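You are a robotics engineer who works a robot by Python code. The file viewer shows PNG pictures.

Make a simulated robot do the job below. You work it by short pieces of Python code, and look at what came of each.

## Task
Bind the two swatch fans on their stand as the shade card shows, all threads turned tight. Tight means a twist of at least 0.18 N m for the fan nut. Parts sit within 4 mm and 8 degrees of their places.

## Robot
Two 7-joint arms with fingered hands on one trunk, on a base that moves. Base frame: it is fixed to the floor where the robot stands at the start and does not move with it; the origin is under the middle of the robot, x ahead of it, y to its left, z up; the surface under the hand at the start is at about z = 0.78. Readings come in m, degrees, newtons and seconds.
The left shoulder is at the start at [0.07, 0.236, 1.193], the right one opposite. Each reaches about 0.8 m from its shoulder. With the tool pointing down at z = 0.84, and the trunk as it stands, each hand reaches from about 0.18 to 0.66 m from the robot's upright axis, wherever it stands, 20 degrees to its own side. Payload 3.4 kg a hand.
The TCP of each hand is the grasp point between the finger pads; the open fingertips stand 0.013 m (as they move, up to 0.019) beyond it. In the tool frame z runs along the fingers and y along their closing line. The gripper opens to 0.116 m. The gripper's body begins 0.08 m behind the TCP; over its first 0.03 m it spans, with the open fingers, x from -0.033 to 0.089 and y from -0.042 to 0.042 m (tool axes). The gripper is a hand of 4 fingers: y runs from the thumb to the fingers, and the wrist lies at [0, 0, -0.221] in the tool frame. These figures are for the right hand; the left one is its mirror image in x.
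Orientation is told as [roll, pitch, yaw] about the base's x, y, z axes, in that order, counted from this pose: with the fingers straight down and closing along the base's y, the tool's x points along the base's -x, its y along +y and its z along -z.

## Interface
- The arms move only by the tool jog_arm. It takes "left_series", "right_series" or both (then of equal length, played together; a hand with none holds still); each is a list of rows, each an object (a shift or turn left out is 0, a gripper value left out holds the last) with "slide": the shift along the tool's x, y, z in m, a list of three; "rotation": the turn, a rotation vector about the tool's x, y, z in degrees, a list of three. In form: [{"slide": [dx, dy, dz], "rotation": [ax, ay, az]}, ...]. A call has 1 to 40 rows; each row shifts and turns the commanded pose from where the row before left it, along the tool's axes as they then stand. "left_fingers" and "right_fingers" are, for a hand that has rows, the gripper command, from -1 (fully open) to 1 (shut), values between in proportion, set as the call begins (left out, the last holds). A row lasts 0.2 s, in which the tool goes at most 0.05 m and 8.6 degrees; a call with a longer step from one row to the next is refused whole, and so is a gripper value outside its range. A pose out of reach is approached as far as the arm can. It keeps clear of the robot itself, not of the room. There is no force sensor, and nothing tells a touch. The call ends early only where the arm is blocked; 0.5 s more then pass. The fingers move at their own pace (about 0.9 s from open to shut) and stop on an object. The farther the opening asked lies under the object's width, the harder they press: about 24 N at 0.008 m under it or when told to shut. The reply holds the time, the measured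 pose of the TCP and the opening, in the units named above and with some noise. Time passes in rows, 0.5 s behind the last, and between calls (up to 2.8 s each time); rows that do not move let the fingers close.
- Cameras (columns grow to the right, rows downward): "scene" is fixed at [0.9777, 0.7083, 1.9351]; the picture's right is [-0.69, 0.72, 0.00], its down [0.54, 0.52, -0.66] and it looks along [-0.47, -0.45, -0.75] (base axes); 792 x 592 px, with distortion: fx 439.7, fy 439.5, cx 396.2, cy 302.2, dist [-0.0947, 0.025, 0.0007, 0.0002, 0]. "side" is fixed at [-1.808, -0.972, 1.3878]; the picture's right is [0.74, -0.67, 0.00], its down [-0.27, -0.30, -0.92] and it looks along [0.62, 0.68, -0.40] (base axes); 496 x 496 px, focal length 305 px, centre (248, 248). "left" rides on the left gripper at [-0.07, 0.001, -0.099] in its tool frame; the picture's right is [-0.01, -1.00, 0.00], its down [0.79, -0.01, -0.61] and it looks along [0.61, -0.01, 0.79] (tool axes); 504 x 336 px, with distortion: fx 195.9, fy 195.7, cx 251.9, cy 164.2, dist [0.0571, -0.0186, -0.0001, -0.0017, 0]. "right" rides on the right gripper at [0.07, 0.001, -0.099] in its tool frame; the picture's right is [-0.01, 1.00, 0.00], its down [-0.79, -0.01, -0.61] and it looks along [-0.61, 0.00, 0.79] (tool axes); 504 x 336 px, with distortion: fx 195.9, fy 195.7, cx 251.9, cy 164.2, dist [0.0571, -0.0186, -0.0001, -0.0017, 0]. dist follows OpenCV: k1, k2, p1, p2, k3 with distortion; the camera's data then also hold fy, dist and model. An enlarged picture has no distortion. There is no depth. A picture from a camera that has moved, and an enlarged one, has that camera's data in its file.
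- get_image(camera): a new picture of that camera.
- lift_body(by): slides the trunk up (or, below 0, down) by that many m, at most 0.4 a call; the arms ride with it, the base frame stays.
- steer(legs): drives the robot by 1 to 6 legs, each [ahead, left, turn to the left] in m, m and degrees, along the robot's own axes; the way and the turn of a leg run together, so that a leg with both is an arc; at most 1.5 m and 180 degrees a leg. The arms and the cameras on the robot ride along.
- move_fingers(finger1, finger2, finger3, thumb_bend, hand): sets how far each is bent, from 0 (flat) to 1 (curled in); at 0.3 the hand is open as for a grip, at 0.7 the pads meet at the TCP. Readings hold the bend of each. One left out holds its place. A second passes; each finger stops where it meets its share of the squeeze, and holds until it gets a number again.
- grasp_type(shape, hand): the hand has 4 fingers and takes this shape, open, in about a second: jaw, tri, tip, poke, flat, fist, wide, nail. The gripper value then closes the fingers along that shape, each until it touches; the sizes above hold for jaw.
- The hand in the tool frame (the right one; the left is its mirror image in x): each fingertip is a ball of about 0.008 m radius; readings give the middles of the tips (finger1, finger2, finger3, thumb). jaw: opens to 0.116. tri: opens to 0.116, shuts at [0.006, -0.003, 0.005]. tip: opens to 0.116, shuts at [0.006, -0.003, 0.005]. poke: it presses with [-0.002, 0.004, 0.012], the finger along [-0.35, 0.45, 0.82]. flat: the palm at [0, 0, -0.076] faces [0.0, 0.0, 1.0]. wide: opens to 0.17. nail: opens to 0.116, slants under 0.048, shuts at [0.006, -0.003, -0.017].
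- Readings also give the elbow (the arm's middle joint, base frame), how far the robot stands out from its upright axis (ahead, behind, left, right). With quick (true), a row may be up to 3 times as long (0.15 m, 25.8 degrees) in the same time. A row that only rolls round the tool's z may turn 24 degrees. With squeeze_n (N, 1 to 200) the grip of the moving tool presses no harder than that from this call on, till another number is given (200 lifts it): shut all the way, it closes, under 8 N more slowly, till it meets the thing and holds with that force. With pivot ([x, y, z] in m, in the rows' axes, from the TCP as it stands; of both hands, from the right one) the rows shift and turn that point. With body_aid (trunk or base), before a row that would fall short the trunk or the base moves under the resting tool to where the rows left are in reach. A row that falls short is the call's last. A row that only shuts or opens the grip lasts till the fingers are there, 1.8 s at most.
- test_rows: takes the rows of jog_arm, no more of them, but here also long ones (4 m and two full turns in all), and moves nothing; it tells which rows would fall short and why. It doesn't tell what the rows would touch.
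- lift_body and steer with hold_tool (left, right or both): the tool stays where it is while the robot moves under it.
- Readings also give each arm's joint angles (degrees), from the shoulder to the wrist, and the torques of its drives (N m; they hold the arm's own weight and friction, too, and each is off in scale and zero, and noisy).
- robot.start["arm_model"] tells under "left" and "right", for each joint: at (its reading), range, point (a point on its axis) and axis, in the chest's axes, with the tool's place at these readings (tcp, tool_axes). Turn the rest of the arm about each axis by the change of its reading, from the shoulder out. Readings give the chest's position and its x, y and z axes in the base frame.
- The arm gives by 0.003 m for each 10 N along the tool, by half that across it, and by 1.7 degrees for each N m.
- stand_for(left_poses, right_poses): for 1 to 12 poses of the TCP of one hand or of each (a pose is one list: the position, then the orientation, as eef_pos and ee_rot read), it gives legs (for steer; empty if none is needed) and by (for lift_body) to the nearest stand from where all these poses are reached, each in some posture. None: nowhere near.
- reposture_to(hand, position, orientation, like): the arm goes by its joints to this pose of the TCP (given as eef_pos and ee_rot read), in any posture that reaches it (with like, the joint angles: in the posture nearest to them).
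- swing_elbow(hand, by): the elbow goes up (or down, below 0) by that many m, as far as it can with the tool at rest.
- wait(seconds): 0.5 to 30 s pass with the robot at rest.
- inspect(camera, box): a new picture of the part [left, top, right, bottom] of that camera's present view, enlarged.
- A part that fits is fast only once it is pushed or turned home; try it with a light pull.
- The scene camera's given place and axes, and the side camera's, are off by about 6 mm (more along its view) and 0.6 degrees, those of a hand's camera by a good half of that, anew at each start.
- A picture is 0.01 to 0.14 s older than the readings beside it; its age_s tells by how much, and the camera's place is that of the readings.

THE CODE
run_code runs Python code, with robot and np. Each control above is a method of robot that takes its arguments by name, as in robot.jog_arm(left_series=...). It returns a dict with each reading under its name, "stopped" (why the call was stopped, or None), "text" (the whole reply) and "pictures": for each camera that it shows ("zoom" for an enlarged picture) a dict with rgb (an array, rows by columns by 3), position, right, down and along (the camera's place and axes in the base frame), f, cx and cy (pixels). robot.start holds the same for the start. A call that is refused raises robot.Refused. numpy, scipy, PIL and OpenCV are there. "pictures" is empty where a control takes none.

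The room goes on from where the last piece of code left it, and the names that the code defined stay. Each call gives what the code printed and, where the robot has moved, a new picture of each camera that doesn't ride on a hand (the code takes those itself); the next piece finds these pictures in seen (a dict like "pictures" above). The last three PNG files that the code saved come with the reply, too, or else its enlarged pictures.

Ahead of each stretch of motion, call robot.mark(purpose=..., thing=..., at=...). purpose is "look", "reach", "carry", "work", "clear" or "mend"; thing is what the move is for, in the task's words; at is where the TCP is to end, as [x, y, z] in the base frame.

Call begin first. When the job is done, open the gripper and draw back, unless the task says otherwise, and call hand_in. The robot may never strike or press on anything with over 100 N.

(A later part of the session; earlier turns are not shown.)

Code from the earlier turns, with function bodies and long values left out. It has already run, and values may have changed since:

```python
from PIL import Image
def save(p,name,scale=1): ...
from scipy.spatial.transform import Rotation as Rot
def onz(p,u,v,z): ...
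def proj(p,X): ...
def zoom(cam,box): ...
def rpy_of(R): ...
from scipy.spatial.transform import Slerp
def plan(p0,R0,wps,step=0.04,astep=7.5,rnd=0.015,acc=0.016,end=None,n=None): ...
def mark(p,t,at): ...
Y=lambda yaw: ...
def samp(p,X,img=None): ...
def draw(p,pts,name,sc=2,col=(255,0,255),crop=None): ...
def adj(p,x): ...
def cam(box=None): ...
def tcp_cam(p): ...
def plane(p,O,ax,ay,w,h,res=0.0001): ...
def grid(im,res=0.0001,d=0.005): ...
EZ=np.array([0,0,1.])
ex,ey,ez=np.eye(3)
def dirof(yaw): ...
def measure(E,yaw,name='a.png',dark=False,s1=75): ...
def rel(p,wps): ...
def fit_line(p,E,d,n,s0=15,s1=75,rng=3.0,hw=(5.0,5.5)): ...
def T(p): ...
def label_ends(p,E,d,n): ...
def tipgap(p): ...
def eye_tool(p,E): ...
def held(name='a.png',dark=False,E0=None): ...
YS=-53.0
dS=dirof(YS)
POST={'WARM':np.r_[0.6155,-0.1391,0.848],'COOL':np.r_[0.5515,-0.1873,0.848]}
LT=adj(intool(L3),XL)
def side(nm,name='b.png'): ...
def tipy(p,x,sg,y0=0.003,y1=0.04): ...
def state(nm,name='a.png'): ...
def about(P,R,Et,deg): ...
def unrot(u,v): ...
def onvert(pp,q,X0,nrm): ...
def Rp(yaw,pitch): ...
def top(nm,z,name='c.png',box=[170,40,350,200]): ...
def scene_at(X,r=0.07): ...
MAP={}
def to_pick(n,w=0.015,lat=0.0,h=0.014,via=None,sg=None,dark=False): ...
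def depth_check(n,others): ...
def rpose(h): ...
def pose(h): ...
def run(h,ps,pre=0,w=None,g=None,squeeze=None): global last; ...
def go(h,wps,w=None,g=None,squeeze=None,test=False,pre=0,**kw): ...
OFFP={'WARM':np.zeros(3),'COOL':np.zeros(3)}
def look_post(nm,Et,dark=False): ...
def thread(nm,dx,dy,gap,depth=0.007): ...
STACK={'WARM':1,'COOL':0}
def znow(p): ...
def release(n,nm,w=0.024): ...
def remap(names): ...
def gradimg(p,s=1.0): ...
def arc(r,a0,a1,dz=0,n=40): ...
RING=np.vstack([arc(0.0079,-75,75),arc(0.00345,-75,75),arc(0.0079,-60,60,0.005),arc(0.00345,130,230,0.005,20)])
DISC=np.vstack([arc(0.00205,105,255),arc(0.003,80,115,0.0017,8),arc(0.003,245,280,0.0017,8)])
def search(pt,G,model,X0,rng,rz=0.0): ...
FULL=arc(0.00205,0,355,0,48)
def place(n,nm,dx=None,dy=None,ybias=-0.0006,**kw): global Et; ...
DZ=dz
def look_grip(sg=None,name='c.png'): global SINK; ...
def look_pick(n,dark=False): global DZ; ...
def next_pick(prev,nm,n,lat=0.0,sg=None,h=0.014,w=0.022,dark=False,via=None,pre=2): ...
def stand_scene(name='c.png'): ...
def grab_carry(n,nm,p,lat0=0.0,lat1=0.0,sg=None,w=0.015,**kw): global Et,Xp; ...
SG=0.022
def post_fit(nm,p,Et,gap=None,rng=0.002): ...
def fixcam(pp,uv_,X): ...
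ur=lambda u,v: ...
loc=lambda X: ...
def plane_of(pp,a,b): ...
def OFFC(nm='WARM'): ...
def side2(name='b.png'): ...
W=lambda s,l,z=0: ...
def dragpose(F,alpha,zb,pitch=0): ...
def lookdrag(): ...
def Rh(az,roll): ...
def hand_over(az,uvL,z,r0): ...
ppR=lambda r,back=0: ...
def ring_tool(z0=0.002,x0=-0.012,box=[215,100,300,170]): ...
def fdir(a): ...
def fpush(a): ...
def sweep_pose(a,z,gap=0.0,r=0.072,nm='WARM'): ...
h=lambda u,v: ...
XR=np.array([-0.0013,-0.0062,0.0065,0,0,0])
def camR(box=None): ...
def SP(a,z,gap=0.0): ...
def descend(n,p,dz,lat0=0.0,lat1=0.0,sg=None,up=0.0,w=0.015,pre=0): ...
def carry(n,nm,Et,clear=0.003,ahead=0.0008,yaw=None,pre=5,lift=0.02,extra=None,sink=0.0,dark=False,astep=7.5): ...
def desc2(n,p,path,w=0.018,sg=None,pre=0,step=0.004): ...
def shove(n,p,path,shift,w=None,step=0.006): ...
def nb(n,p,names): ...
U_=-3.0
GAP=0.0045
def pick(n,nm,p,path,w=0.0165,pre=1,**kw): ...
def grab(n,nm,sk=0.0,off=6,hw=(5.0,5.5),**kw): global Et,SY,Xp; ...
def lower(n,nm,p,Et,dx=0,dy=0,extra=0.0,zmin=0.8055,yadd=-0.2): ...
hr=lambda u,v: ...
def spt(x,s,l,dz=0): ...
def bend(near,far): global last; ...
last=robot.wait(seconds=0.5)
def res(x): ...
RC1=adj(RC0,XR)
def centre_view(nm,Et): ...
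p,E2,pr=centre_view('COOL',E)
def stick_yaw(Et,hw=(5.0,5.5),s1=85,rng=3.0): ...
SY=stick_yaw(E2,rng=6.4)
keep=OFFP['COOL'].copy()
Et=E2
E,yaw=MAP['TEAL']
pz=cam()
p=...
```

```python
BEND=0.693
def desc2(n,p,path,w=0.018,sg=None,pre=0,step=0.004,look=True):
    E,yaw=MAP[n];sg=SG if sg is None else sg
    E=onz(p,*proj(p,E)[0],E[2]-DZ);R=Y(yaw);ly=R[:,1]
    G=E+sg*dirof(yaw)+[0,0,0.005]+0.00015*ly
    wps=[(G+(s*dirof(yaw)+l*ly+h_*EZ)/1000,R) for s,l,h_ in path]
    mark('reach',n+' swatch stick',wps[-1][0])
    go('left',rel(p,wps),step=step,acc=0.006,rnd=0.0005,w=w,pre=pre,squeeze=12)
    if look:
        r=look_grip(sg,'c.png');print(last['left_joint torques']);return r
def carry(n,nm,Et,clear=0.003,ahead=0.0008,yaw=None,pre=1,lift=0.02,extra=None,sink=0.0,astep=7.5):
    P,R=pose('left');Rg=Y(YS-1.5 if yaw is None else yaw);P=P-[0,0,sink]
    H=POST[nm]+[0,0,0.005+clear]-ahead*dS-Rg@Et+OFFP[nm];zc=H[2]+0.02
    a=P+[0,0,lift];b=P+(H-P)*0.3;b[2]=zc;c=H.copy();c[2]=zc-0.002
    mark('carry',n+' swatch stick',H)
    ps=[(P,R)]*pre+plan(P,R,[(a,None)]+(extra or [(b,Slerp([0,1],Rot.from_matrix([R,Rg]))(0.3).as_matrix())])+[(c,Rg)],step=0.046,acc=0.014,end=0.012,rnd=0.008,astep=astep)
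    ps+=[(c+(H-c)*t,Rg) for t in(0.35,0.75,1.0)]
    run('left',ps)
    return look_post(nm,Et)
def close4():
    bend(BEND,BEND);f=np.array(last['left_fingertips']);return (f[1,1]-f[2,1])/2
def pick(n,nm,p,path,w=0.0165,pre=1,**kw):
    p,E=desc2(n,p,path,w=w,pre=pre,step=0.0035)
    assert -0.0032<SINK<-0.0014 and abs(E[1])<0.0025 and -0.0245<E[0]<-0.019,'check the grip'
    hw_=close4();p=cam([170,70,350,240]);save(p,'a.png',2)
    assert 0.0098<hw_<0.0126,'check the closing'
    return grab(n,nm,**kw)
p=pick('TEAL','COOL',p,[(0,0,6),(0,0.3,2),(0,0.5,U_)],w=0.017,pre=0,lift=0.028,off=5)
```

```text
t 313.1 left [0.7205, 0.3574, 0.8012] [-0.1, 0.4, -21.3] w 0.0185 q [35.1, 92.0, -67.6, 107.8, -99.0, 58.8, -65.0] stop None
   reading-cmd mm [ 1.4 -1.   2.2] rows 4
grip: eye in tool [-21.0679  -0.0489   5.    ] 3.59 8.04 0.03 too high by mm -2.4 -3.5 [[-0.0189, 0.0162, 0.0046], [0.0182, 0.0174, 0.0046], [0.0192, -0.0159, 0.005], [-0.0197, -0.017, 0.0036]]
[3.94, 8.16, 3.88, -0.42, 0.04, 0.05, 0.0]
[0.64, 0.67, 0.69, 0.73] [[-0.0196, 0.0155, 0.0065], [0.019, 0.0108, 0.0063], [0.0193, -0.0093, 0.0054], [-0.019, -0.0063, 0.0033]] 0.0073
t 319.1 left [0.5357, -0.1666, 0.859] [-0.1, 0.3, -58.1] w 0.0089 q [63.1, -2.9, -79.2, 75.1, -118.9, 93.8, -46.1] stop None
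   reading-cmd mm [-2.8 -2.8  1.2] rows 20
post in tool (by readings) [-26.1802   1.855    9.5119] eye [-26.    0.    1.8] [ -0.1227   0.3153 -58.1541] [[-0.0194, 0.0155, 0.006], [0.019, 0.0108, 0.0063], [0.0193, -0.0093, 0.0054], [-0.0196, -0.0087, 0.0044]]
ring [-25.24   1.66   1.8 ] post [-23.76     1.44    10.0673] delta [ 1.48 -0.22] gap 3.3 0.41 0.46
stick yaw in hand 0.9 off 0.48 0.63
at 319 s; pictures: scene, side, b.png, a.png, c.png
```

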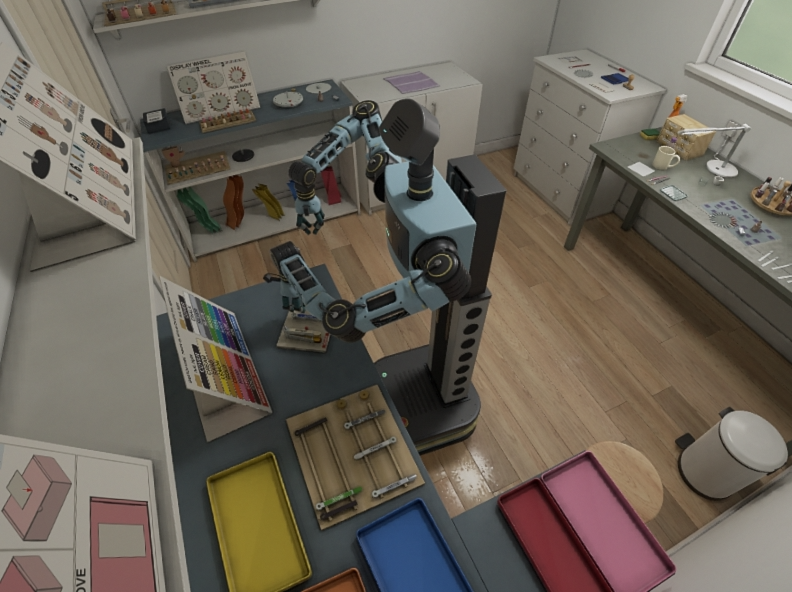

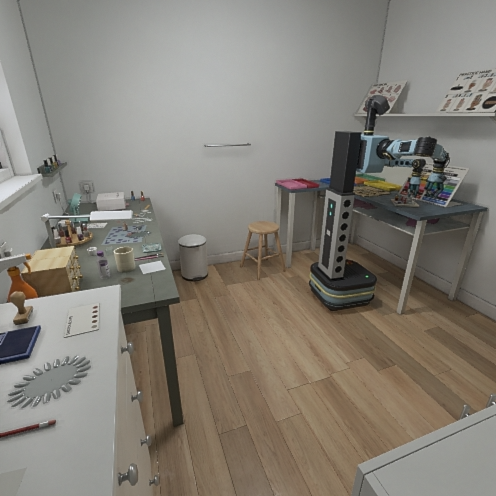

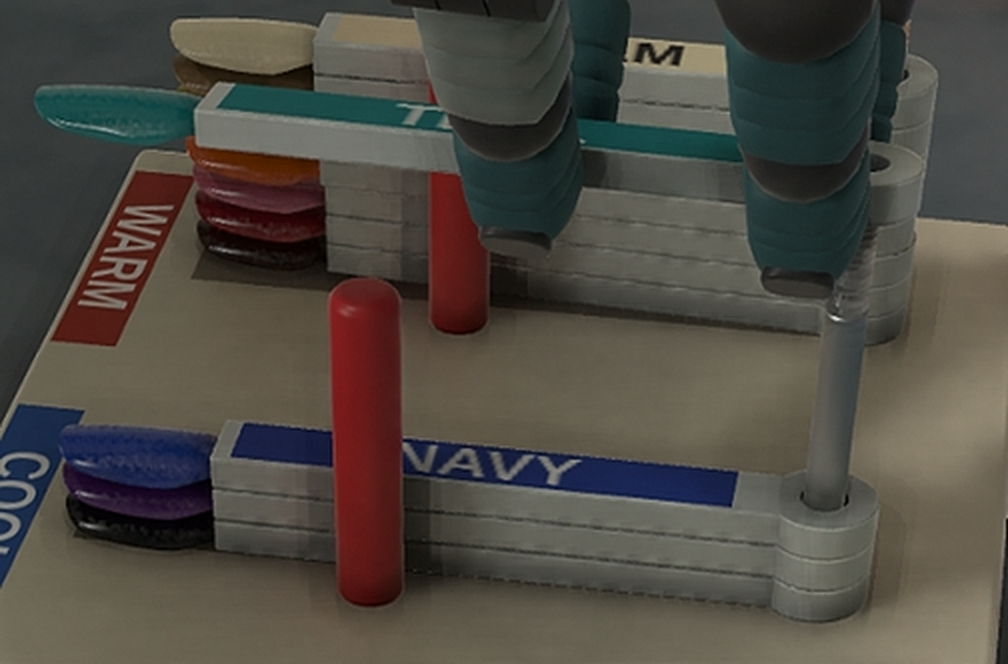

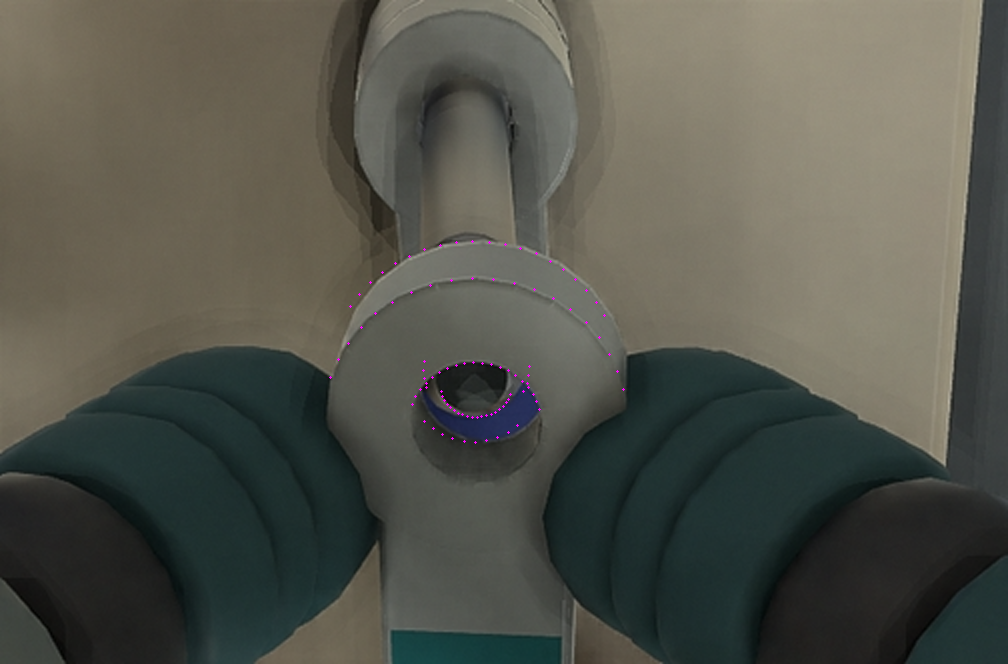

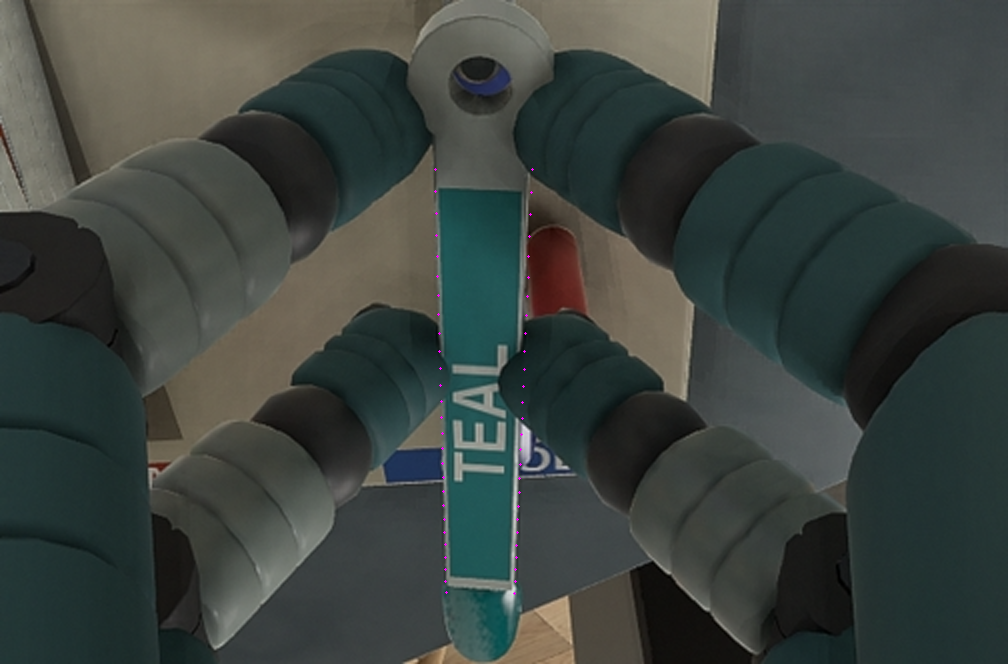

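```python
from scipy.optimize import minimize
def arcp(r,a0,a1,z,n=30):
    a=np.radians(np.linspace(a0,a1,n));return np.c_[r*np.cos(a),r*np.sin(a),np.full(n,z)]/1000
def linep(a,b,n): return np.linspace(a,b,n)/1000
M_ring=np.vstack([arcp(7.95,105,255,0),arcp(7.95,120,240,5),arcp(3.5,105,255,0),arcp(3.5,-65,65,5)])
M_shank=np.vstack([linep([16,5.4,0],[32,5.4,0],15),linep([16,-5.4,0],[32,-5.4,0],15),linep([58,5.4,0],[88,5.4,0],20),linep([58,-5.4,0],[88,-5.4,0],20)])
M_ends=np.vstack([linep([13,-4,0],[13,4,0],15),linep([87.6,-4,0],[87.6,4,0],15)])
def Rs3(x): return Rot.from_euler('zyx',[x[3],x[4],x[5]],degrees=True).as_matrix()
def full_fit(Et,ends=True):
    q=proj(LT,Et)[0];p1=T(cam([q[0]-40,q[1]-30,q[0]+40,q[1]+30]));p2=T(cam([215,115,300,230]))
    G1=gradimg(p1,1.3);G2=gradimg(p2,1.0)
    def sc(x):
        R=Rs3(x);E=x[:3]/1000
        return -(np.nan_to_num(samp(p1,E+M_ring@R.T,G1)).mean()+0.5*np.nan_to_num(samp(p2,E+M_shank@R.T,G2)).mean()+(0.4*np.nan_to_num(samp(p2,E+M_ends@R.T,G2)).mean() if ends else 0))
    best=[]
    for z in(-1,0,1):
      for pit in(-2,0,2):
        for rol in(-6,0,6):
            v=(Et-p1['position']);E=(Et+v/v[2]*z/1000)*1000
            x0=np.r_[E,-SY,pit,rol]
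            r=minimize(sc,x0,method='Nelder-Mead',options=dict(initial_simplex=np.vstack([x0,x0+np.diag([.3,.3,.6,.4,.8,2])]),xatol=0.01,fatol=1e-4,maxfev=700));best.append((r.fun,r.x))
    best.sort(key=lambda t:t[0])
    for f,x in best[:4]: print(round(f,3),np.round(x,2))
    x=best[0][1];R=Rs3(x);E=x[:3]/1000
    draw(p1,proj(p1,E+M_ring@R.T),'a.png');draw(p2,proj(p2,E+np.vstack([M_shank,M_ends])@R.T),'c.png');return E,R,x
EtF,RtF,xF=full_fit(Et)
print(rpy_of(rpose('left')[1]@RtF))
```

```text
-0.977 [-24.9    1.54   2.62  -1.3   -1.35   5.05]
-0.977 [-24.9    1.54   2.62  -1.3   -1.35   5.06]
-0.977 [-24.9    1.54   2.6   -1.3   -1.36   5.05]
-0.977 [-24.9    1.54   2.62  -1.31  -1.35   5.04]
[ -5.1759  -0.9266 -56.6799]
at 319 s; pictures: a.png, c.png
```

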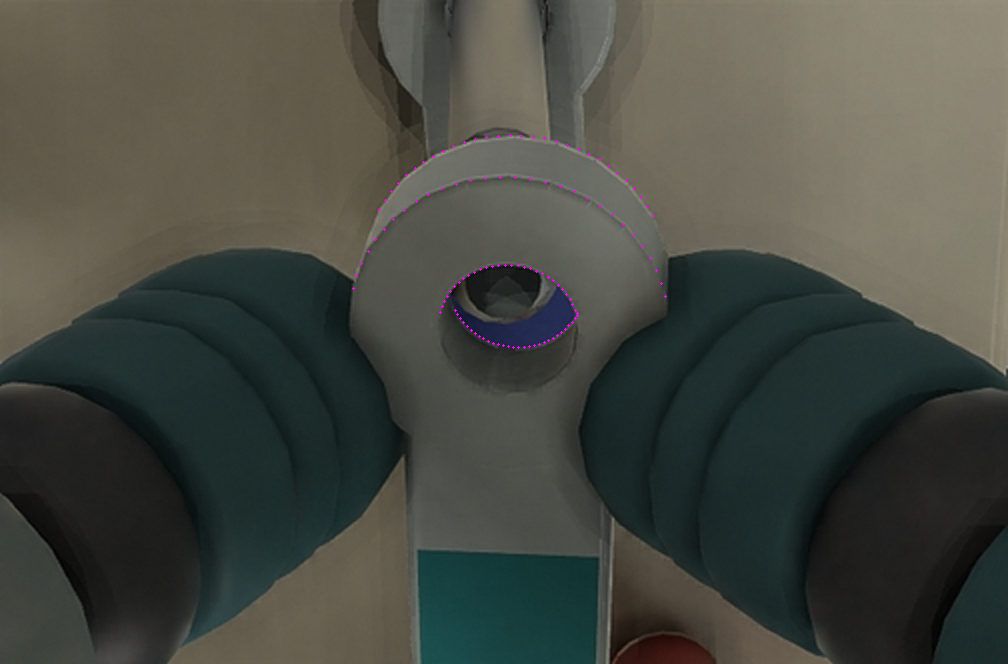

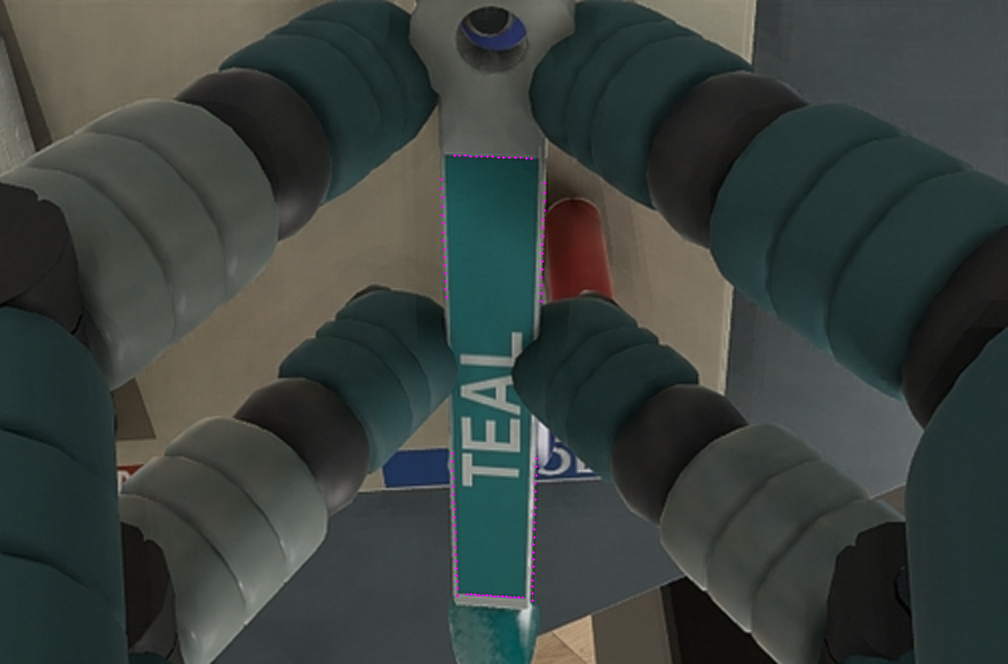

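```python
RT=np.eye(3)
def Tv(p):
    q=T(p)
    for k in('position','right','down','along'): q[k]=RT.T@q[k]
    return q
def vpose(): P,R=pose('left');return P,R@RT
def vrun(ps,**k): return run('left',[(P,R@RT.T) for P,R in ps],**k)
def ringbox(Ev,a=40,b=40,c=24): q=proj(LT,RT@Ev)[0];return [q[0]-a,q[1]-b,q[0]+a,q[1]+c]
def post_z(nm,p): return (znow(p)-POST[nm][2])
def hover_fit(nm,Ev):
    p=cam(ringbox(Ev));pt=Tv(p);G=gradimg(p);E,s=search(pt,G,RING,Ev,0.002)
    X,s2=search(pt,G,DISC,np.r_[E[0]+0.0008,E[1],post_z(nm,p)],0.0025)
    draw(pt,proj(pt,np.vstack([E+RING[::2],X+DISC[::2]])),'a.png');side(nm)
    print('ring',E*1000,'delta',np.round((X-E)[:2]*1000,2),'gap',round((X[2]-E[2]-0.005)*1000,1),round(s,2),round(s2,2),'stick rpy',rpy_of(rpose('left')[1]@RT),last['left_fingertips']);return p,E,X
def level(nm,EtF,RtF,dxy=(0,0),off=5.0,dz=0.0):
    global RT
    P,R=pose('left');piv=EtF+RtF@np.array([0,0,0.004]);C=P+R@piv+R@np.r_[dxy,0]+[0,0,dz];Rn=Y(YS-off)@RtF.T
    sl=Slerp([0,1],Rot.from_matrix([R,Rn]));n=2 if Rot.from_matrix(Rn@R.T).magnitude()>0.04 else 1
    run('left',[(P+R@piv+(C-P-R@piv)*t-sl(t).as_matrix()@piv,sl(t).as_matrix()) for t in np.linspace(0,1,n+1)[1:]])
    RT=RtF.copy();return hover_fit(nm,RT.T@EtF)
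p,Ev,Xv=level('COOL',EtF,RtF,dxy=(0.001,-0.0003))
```

```text
t 320.7 left [0.5352, -0.1651, 0.8594] [4.9, 1.6, -59.7] w 0.0089 q [64.8, -6.2, -81.7, 72.1, -119.7, 96.6, -46.3] stop None
   reading-cmd mm [-2.5 -1.9  1.1] rows 2
ring [-24.9351   1.2377   3.0608] delta [-0.18  0.67] gap 2.8 0.52 0.56 stick rpy [ -0.147    0.254  -58.3924] [[-0.0194, 0.0155, 0.006], [0.019, 0.0108, 0.0063], [0.0193, -0.0093, 0.0054], [-0.0196, -0.0087, 0.0044]]
at 321 s; pictures: scene, side, a.png, b.png
```

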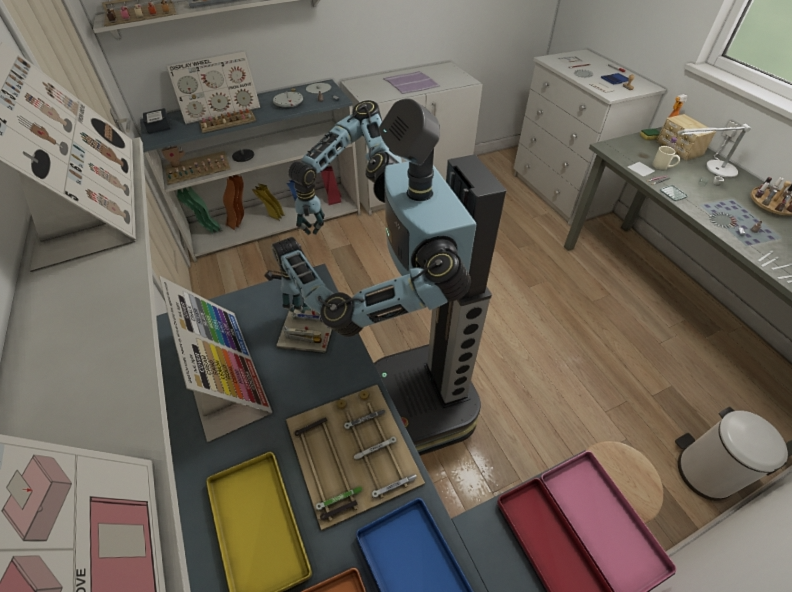

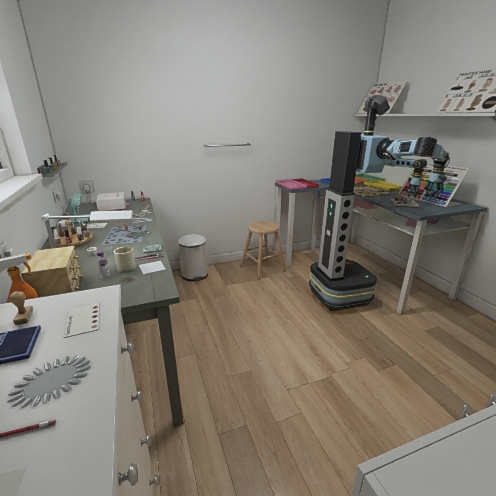

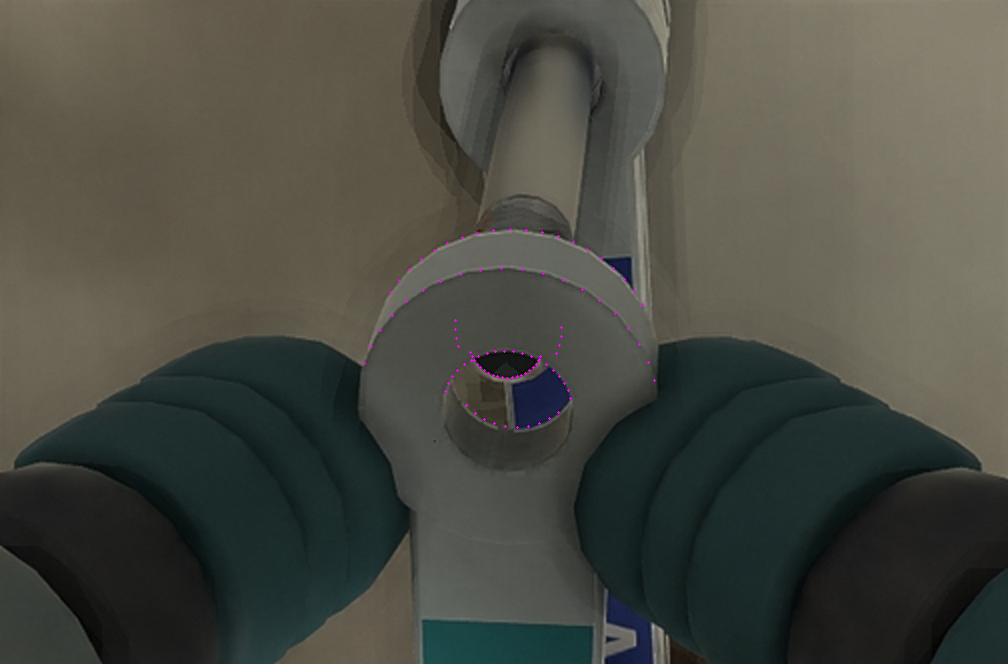

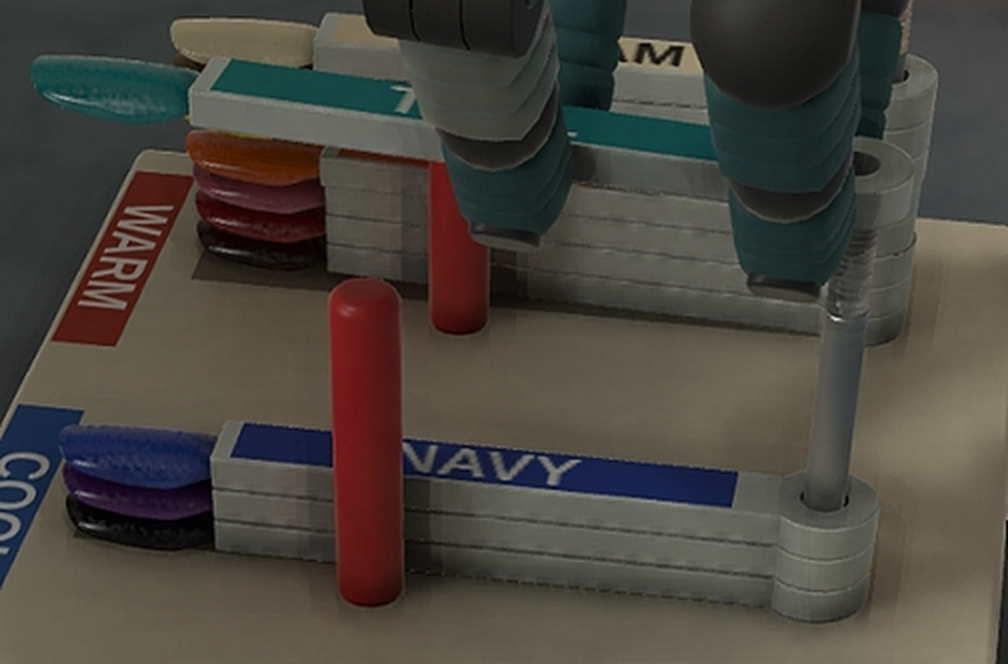

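```python
def nudge(nm,dx,dy,dz):
    global p,Ev,Xv
    P,R=vpose();Q=P+R@np.array([dx,dy,0])-[0,0,dz]
    vrun([(P+(Q-P)*0.7,R),(Q,R)]);p,Ev,Xv=hover_fit(nm,Ev)
def cview(nm):
    global p,Ev
    p=cam(ringbox(Ev,30,24,24));pt=Tv(p);G=gradimg(p)
    E,s=search(pt,G,RING[[*range(0,40),*range(80,120)]],Ev,0.002)
    X,s2=search(pt,G,FULL,np.r_[E[:2],post_z(nm,p)],0.0016)
    a=grid(plane(pt,E,-ey,-ex,0.02001,0.02401,0.00004),0.00004,0.001)
    Xw=POST[nm];qq=proj(RC1,Xw-[0,0,0.010])[0];pr=adj(zoom('right',[qq[0]-14,qq[1]-16,qq[0]+16,qq[1]+10]),XR)
    b=grid(plane(pr,Xw-[0,0,0.012]+0.004*dS,-dS,EZ,0.03001,0.03601,0.00006),0.00006,0.002)
    Image.fromarray(np.hstack([a,b])).save('a.png');side(nm)
    print('ring moved',np.round((E-Ev)[:2]*1000,2),'post-ring',np.round((X-E)*1000,2),round(s,2),round(s2,2),last['left_fingertips']);Ev=E;return X-E
def thread2(nm,dx,dy,depth=0.009):
    P,R=vpose();gap=Xv[2]-Ev[2]-0.005;c=R@np.array([dx,dy,0]);a=P+c-[0,0,max(gap-0.0007,0)];b=P+c-[0,0,gap+depth]
    vrun([(a,R)]+[(a+(b-a)*t,R) for t in(0.12,0.35,0.7,1)]);return cview(nm)
d=Xv-Ev;nudge('COOL',d[0]+0.0003,d[1]-0.001,d[2]-0.005-0.001)
d=Xv-Ev
if np.hypot(d[0],d[1])<0.0012: r=thread2('COOL',d[0],d[1]-0.0002)
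```

```text
t 321.2 left [0.5357, -0.1651, 0.8581] [4.9, 1.6, -59.7] w 0.0089 q [64.7, -6.2, -81.8, 71.9, -119.8, 96.4, -46.4] stop None
   reading-cmd mm [-1.7 -1.8  1.6] rows 2
ring [-24.6651   1.2777   3.0608] delta [-0.55  0.18] gap 0.8 0.5 0.53 stick rpy [ -0.147    0.254  -58.3924] [[-0.0194, 0.0155, 0.006], [0.019, 0.0108, 0.0063], [0.0193, -0.0093, 0.0054], [-0.0196, -0.0087, 0.0044]]
t 322.5 left [0.5379, -0.1656, 0.8477] [4.9, 1.6, -59.7] w 0.0089 q [64.0, -6.5, -82.6, 70.7, -120.3, 95.1, -46.8] stop None
   reading-cmd mm [ 0.2 -1.8  1. ] rows 5
ring moved [-0.26  0.01] post-ring [ 0.41  0.14 -4.43] 0.48 0.43 [[-0.0194, 0.0155, 0.006], [0.019, 0.0108, 0.0063], [0.0193, -0.0093, 0.0054], [-0.0196, -0.0087, 0.0044]]
at 323 s; pictures: scene, side, a.png, b.png
```

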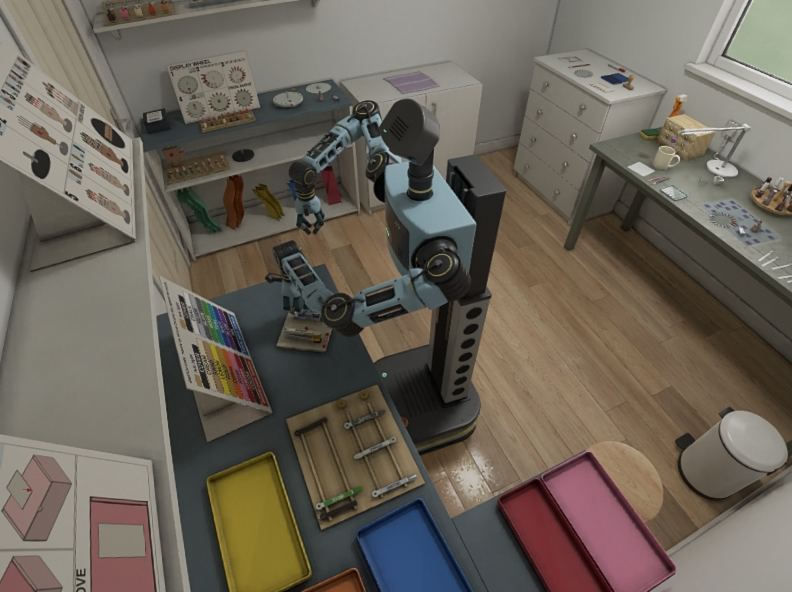

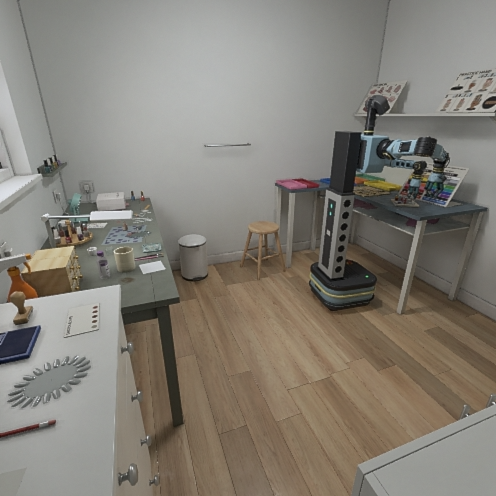

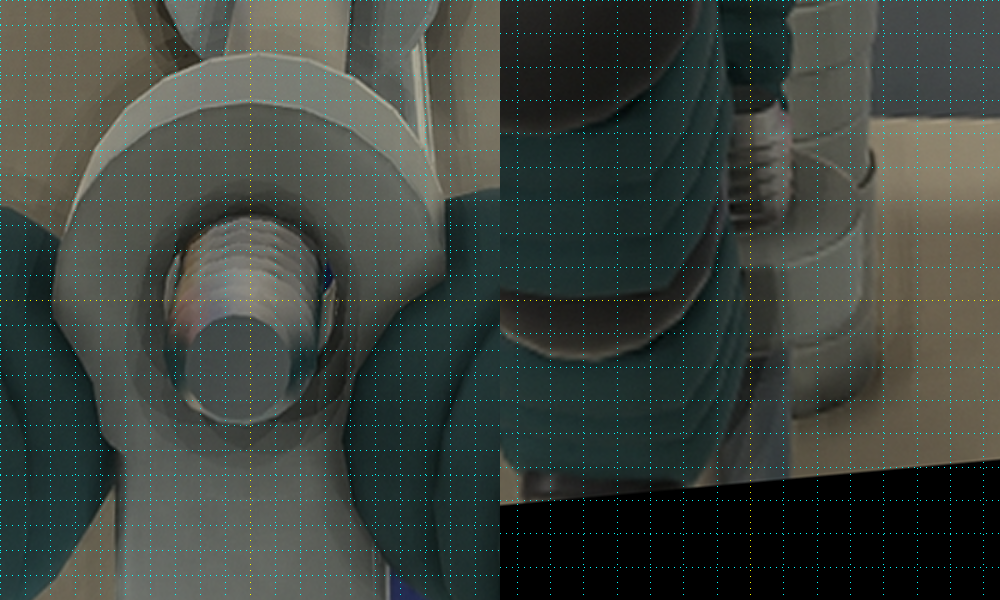

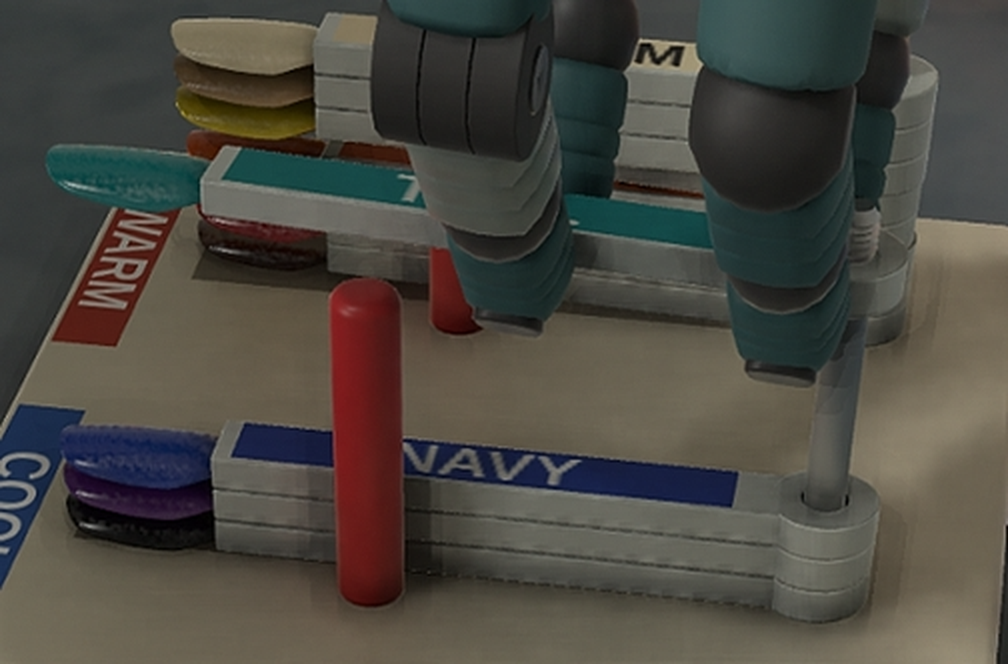

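```python
def post_z(nm,p): return znow(p)-POST[nm][2]-0.001
def shift(nm,dx,dy,dz=0.0005):
    P,R=vpose();vrun([(P+R@np.array([dx,dy,0])-[0,0,dz],R)]);return cview(nm)
r=shift('COOL',-0.0011,0.0002,0.0003)
```

```text
t 322.9 left [0.5362, -0.1659, 0.847] [4.9, 1.7, -59.7] w 0.0089 q [64.0, -6.6, -82.6, 70.5, -120.3, 95.0, -46.9] stop None
   reading-cmd mm [-2.2 -1.3  0.6] rows 1
ring moved [0.01 0.01] post-ring [ 0.3   0.29 -5.85] 0.48 0.43 [[-0.0194, 0.0155, 0.006], [0.019, 0.0108, 0.0063], [0.0193, -0.0093, 0.0054], [-0.0196, -0.0087, 0.0044]]
at 323 s; pictures: scene, side, a.png, b.png
```

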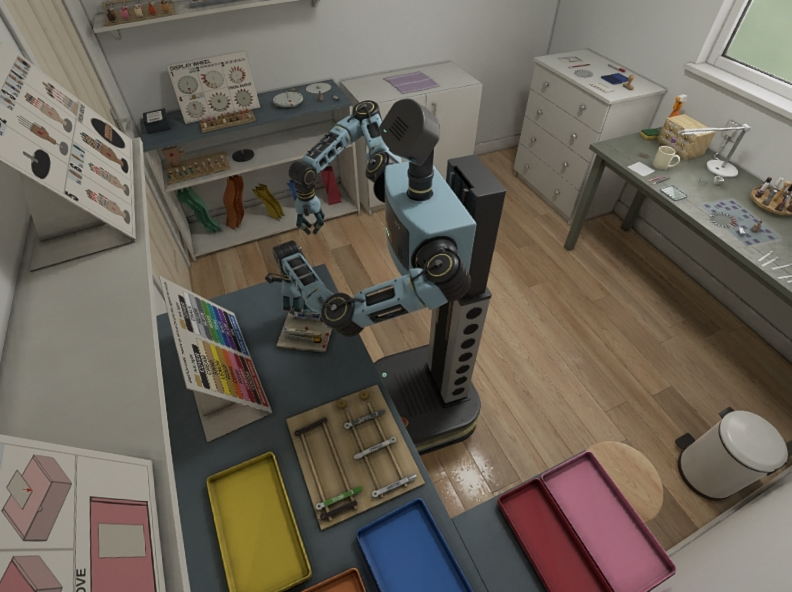

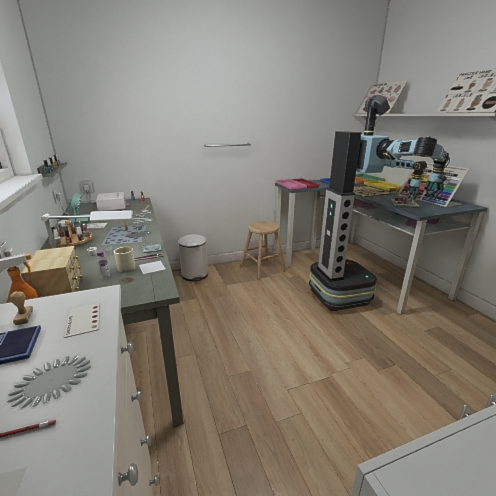

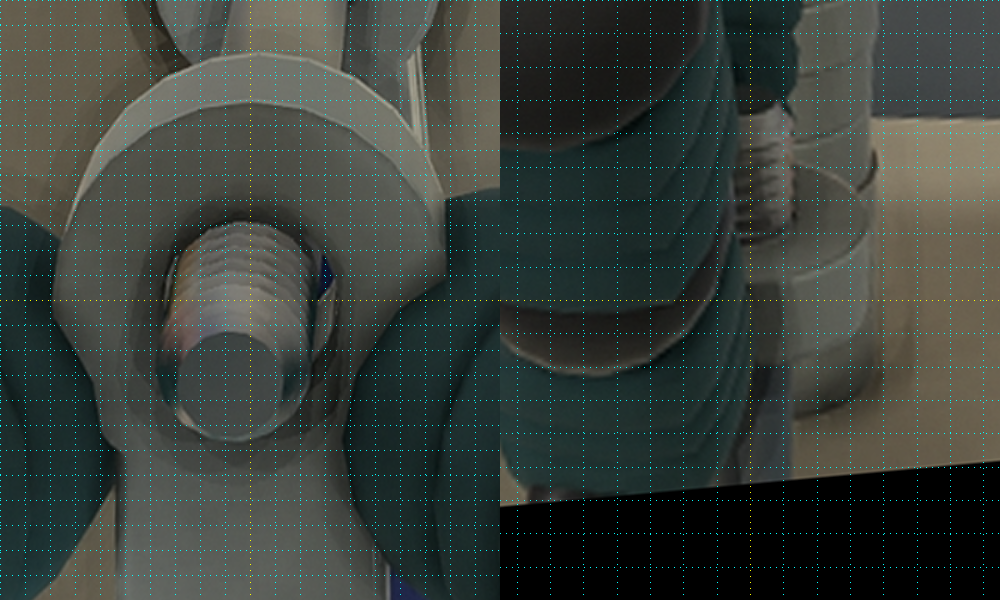

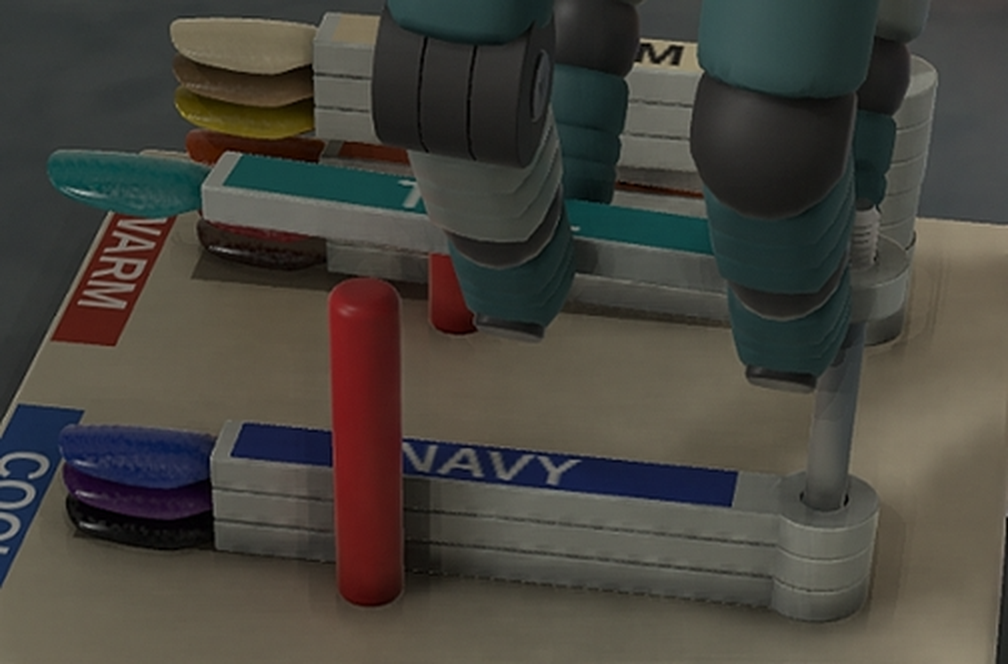

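```python
P,R=vpose()
vrun([(P+[0,0,z],R) for z in(0.003,0.0045,0.004,0.002,0.0005)]);r=cview('COOL')
```

```text
t 324.4 left [0.5372, -0.1655, 0.8474] [4.9, 1.7, -59.7] w 0.0089 q [64.1, -6.5, -82.6, 70.7, -120.1, 95.1, -46.8] stop None
   reading-cmd mm [-1.2 -0.9  0.5] rows 5
ring moved [0.01 0.01] post-ring [ 0.33 -0.16 -4.79] 0.48 0.44 [[-0.0194, 0.0155, 0.006], [0.019, 0.0108, 0.0063], [0.0193, -0.0093, 0.0054], [-0.0196, -0.0087, 0.0044]]
at 324 s; pictures: scene, side, a.png, b.png
```

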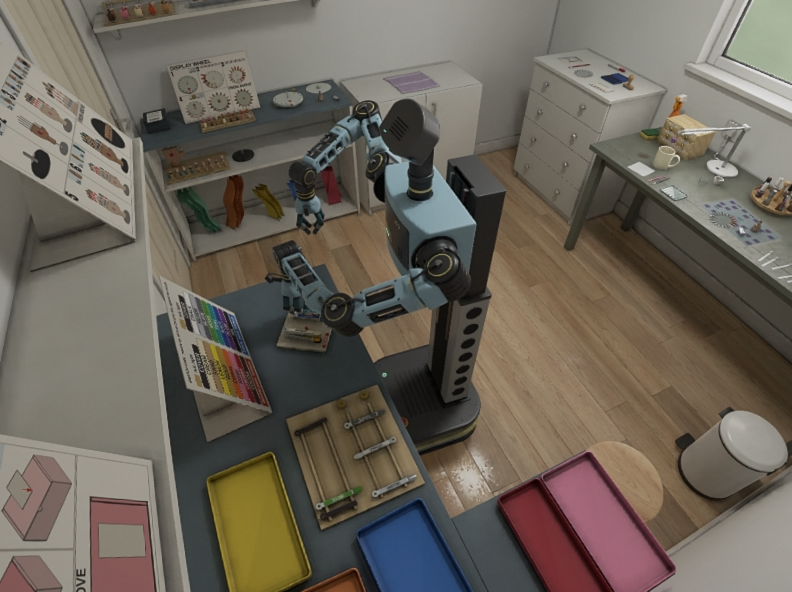

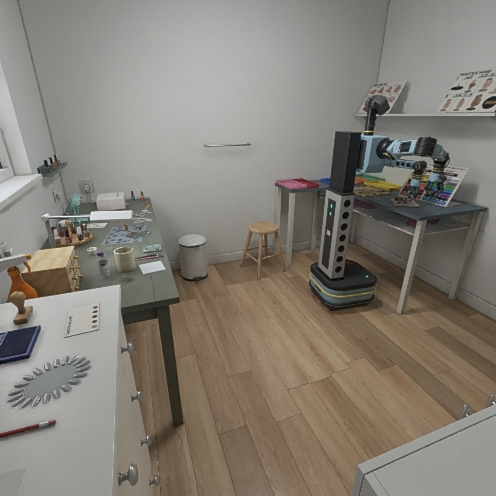

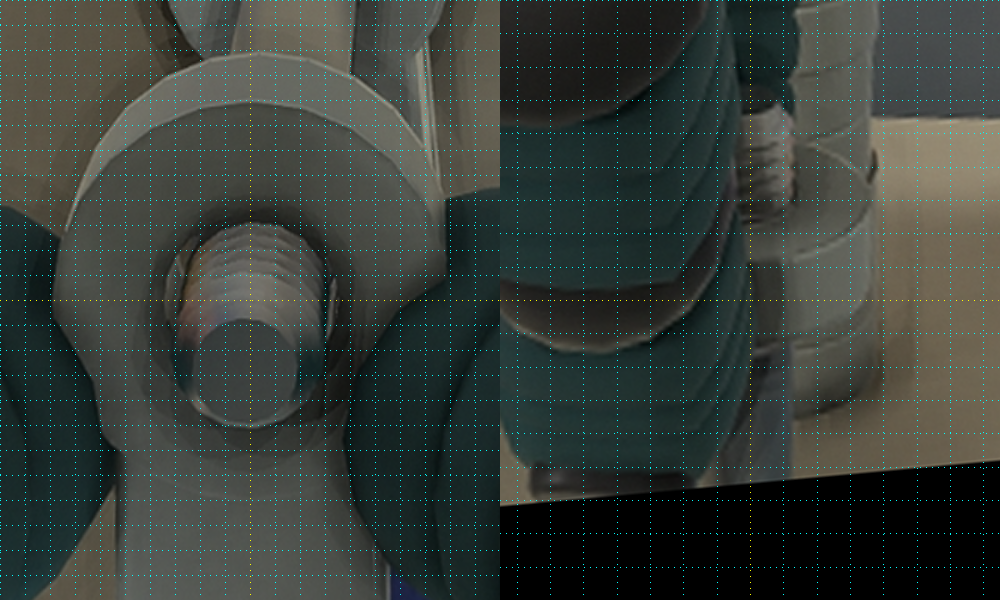

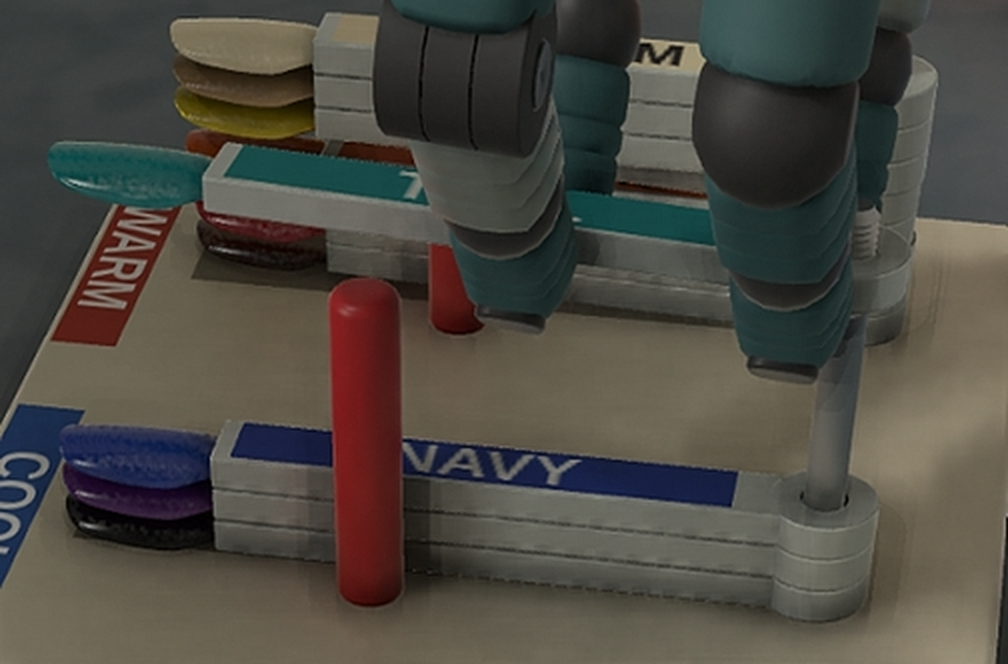

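```python
def lower2(n,nm,dx=0.0,dy=0.0,extra=0.0,yadd=-0.2):
    global p
    P,R=vpose();P=P+R@np.array([dx,dy,0]);Pr=P+R@Ev
    e=Pr-POST[nm];print('cmd offset at post',e[:2]*1000);OFFP[nm][:2]=e[:2]
    z0=znow(p)-0.001;zt=0.792+0.005*STACK[nm]+0.005+Ev[2]+GAP+extra;dz=zt-z0
    yw=YS+yadd-rpy_of(tcp_cam(p)[1]@RT)[2]
    zs=0.8385+Ev[2]-z0          # the eye's lower edge is 2 mm past the shoulder
    zs=max(zs,dz);k=max(1,int(np.ceil(-zs/0.0024)))
    ps=[(P+[0,0,zs*(j+1)/k],R) for j in range(k)];Pb=ps[-1][0]
    z1=max(min(zs-0.001,dz+0.012),dz+0.003) if dz<zs-0.003 else zs
    wps=([(P+[0,0,z1],R)] if z1<zs else [])+[about(P+[0,0,min(dz+0.002,z1)],R,Ev,yw-1.0),about(P+[0,0,dz],R,Ev,yw)]
    ps+=plan(Pb,R,wps,step=0.010,astep=3,acc=0.006,end=0.003,rnd=0)
    mark('carry',n+' swatch stick',ps[-1][0]);vrun(ps)
    side(nm);p=cam([170,70,350,210]);save(p,'a.png',2);print('z',znow(p)-0.001,'want',zt,last['left_fingertips'])
lower2('TEAL','COOL',dx=-0.0002)
```

```text
cmd offset at post [1.4723 2.4124]
t 326.2 left [0.5365, -0.1665, 0.8207] [5.0, 1.5, -54.2] w 0.0089 q [60.5, -8.1, -82.6, 66.4, -123.6, 92.9, -43.7] stop None
   reading-cmd mm [-0.2 -0.4  0.6] rows 7
z 0.8187752203383796 want 0.819560834659671 [[-0.0194, 0.0155, 0.006], [0.019, 0.0108, 0.0063], [0.0193, -0.0093, 0.0054], [-0.0196, -0.0087, 0.0044]]
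at 326 s; pictures: scene, side, b.png, a.png
```

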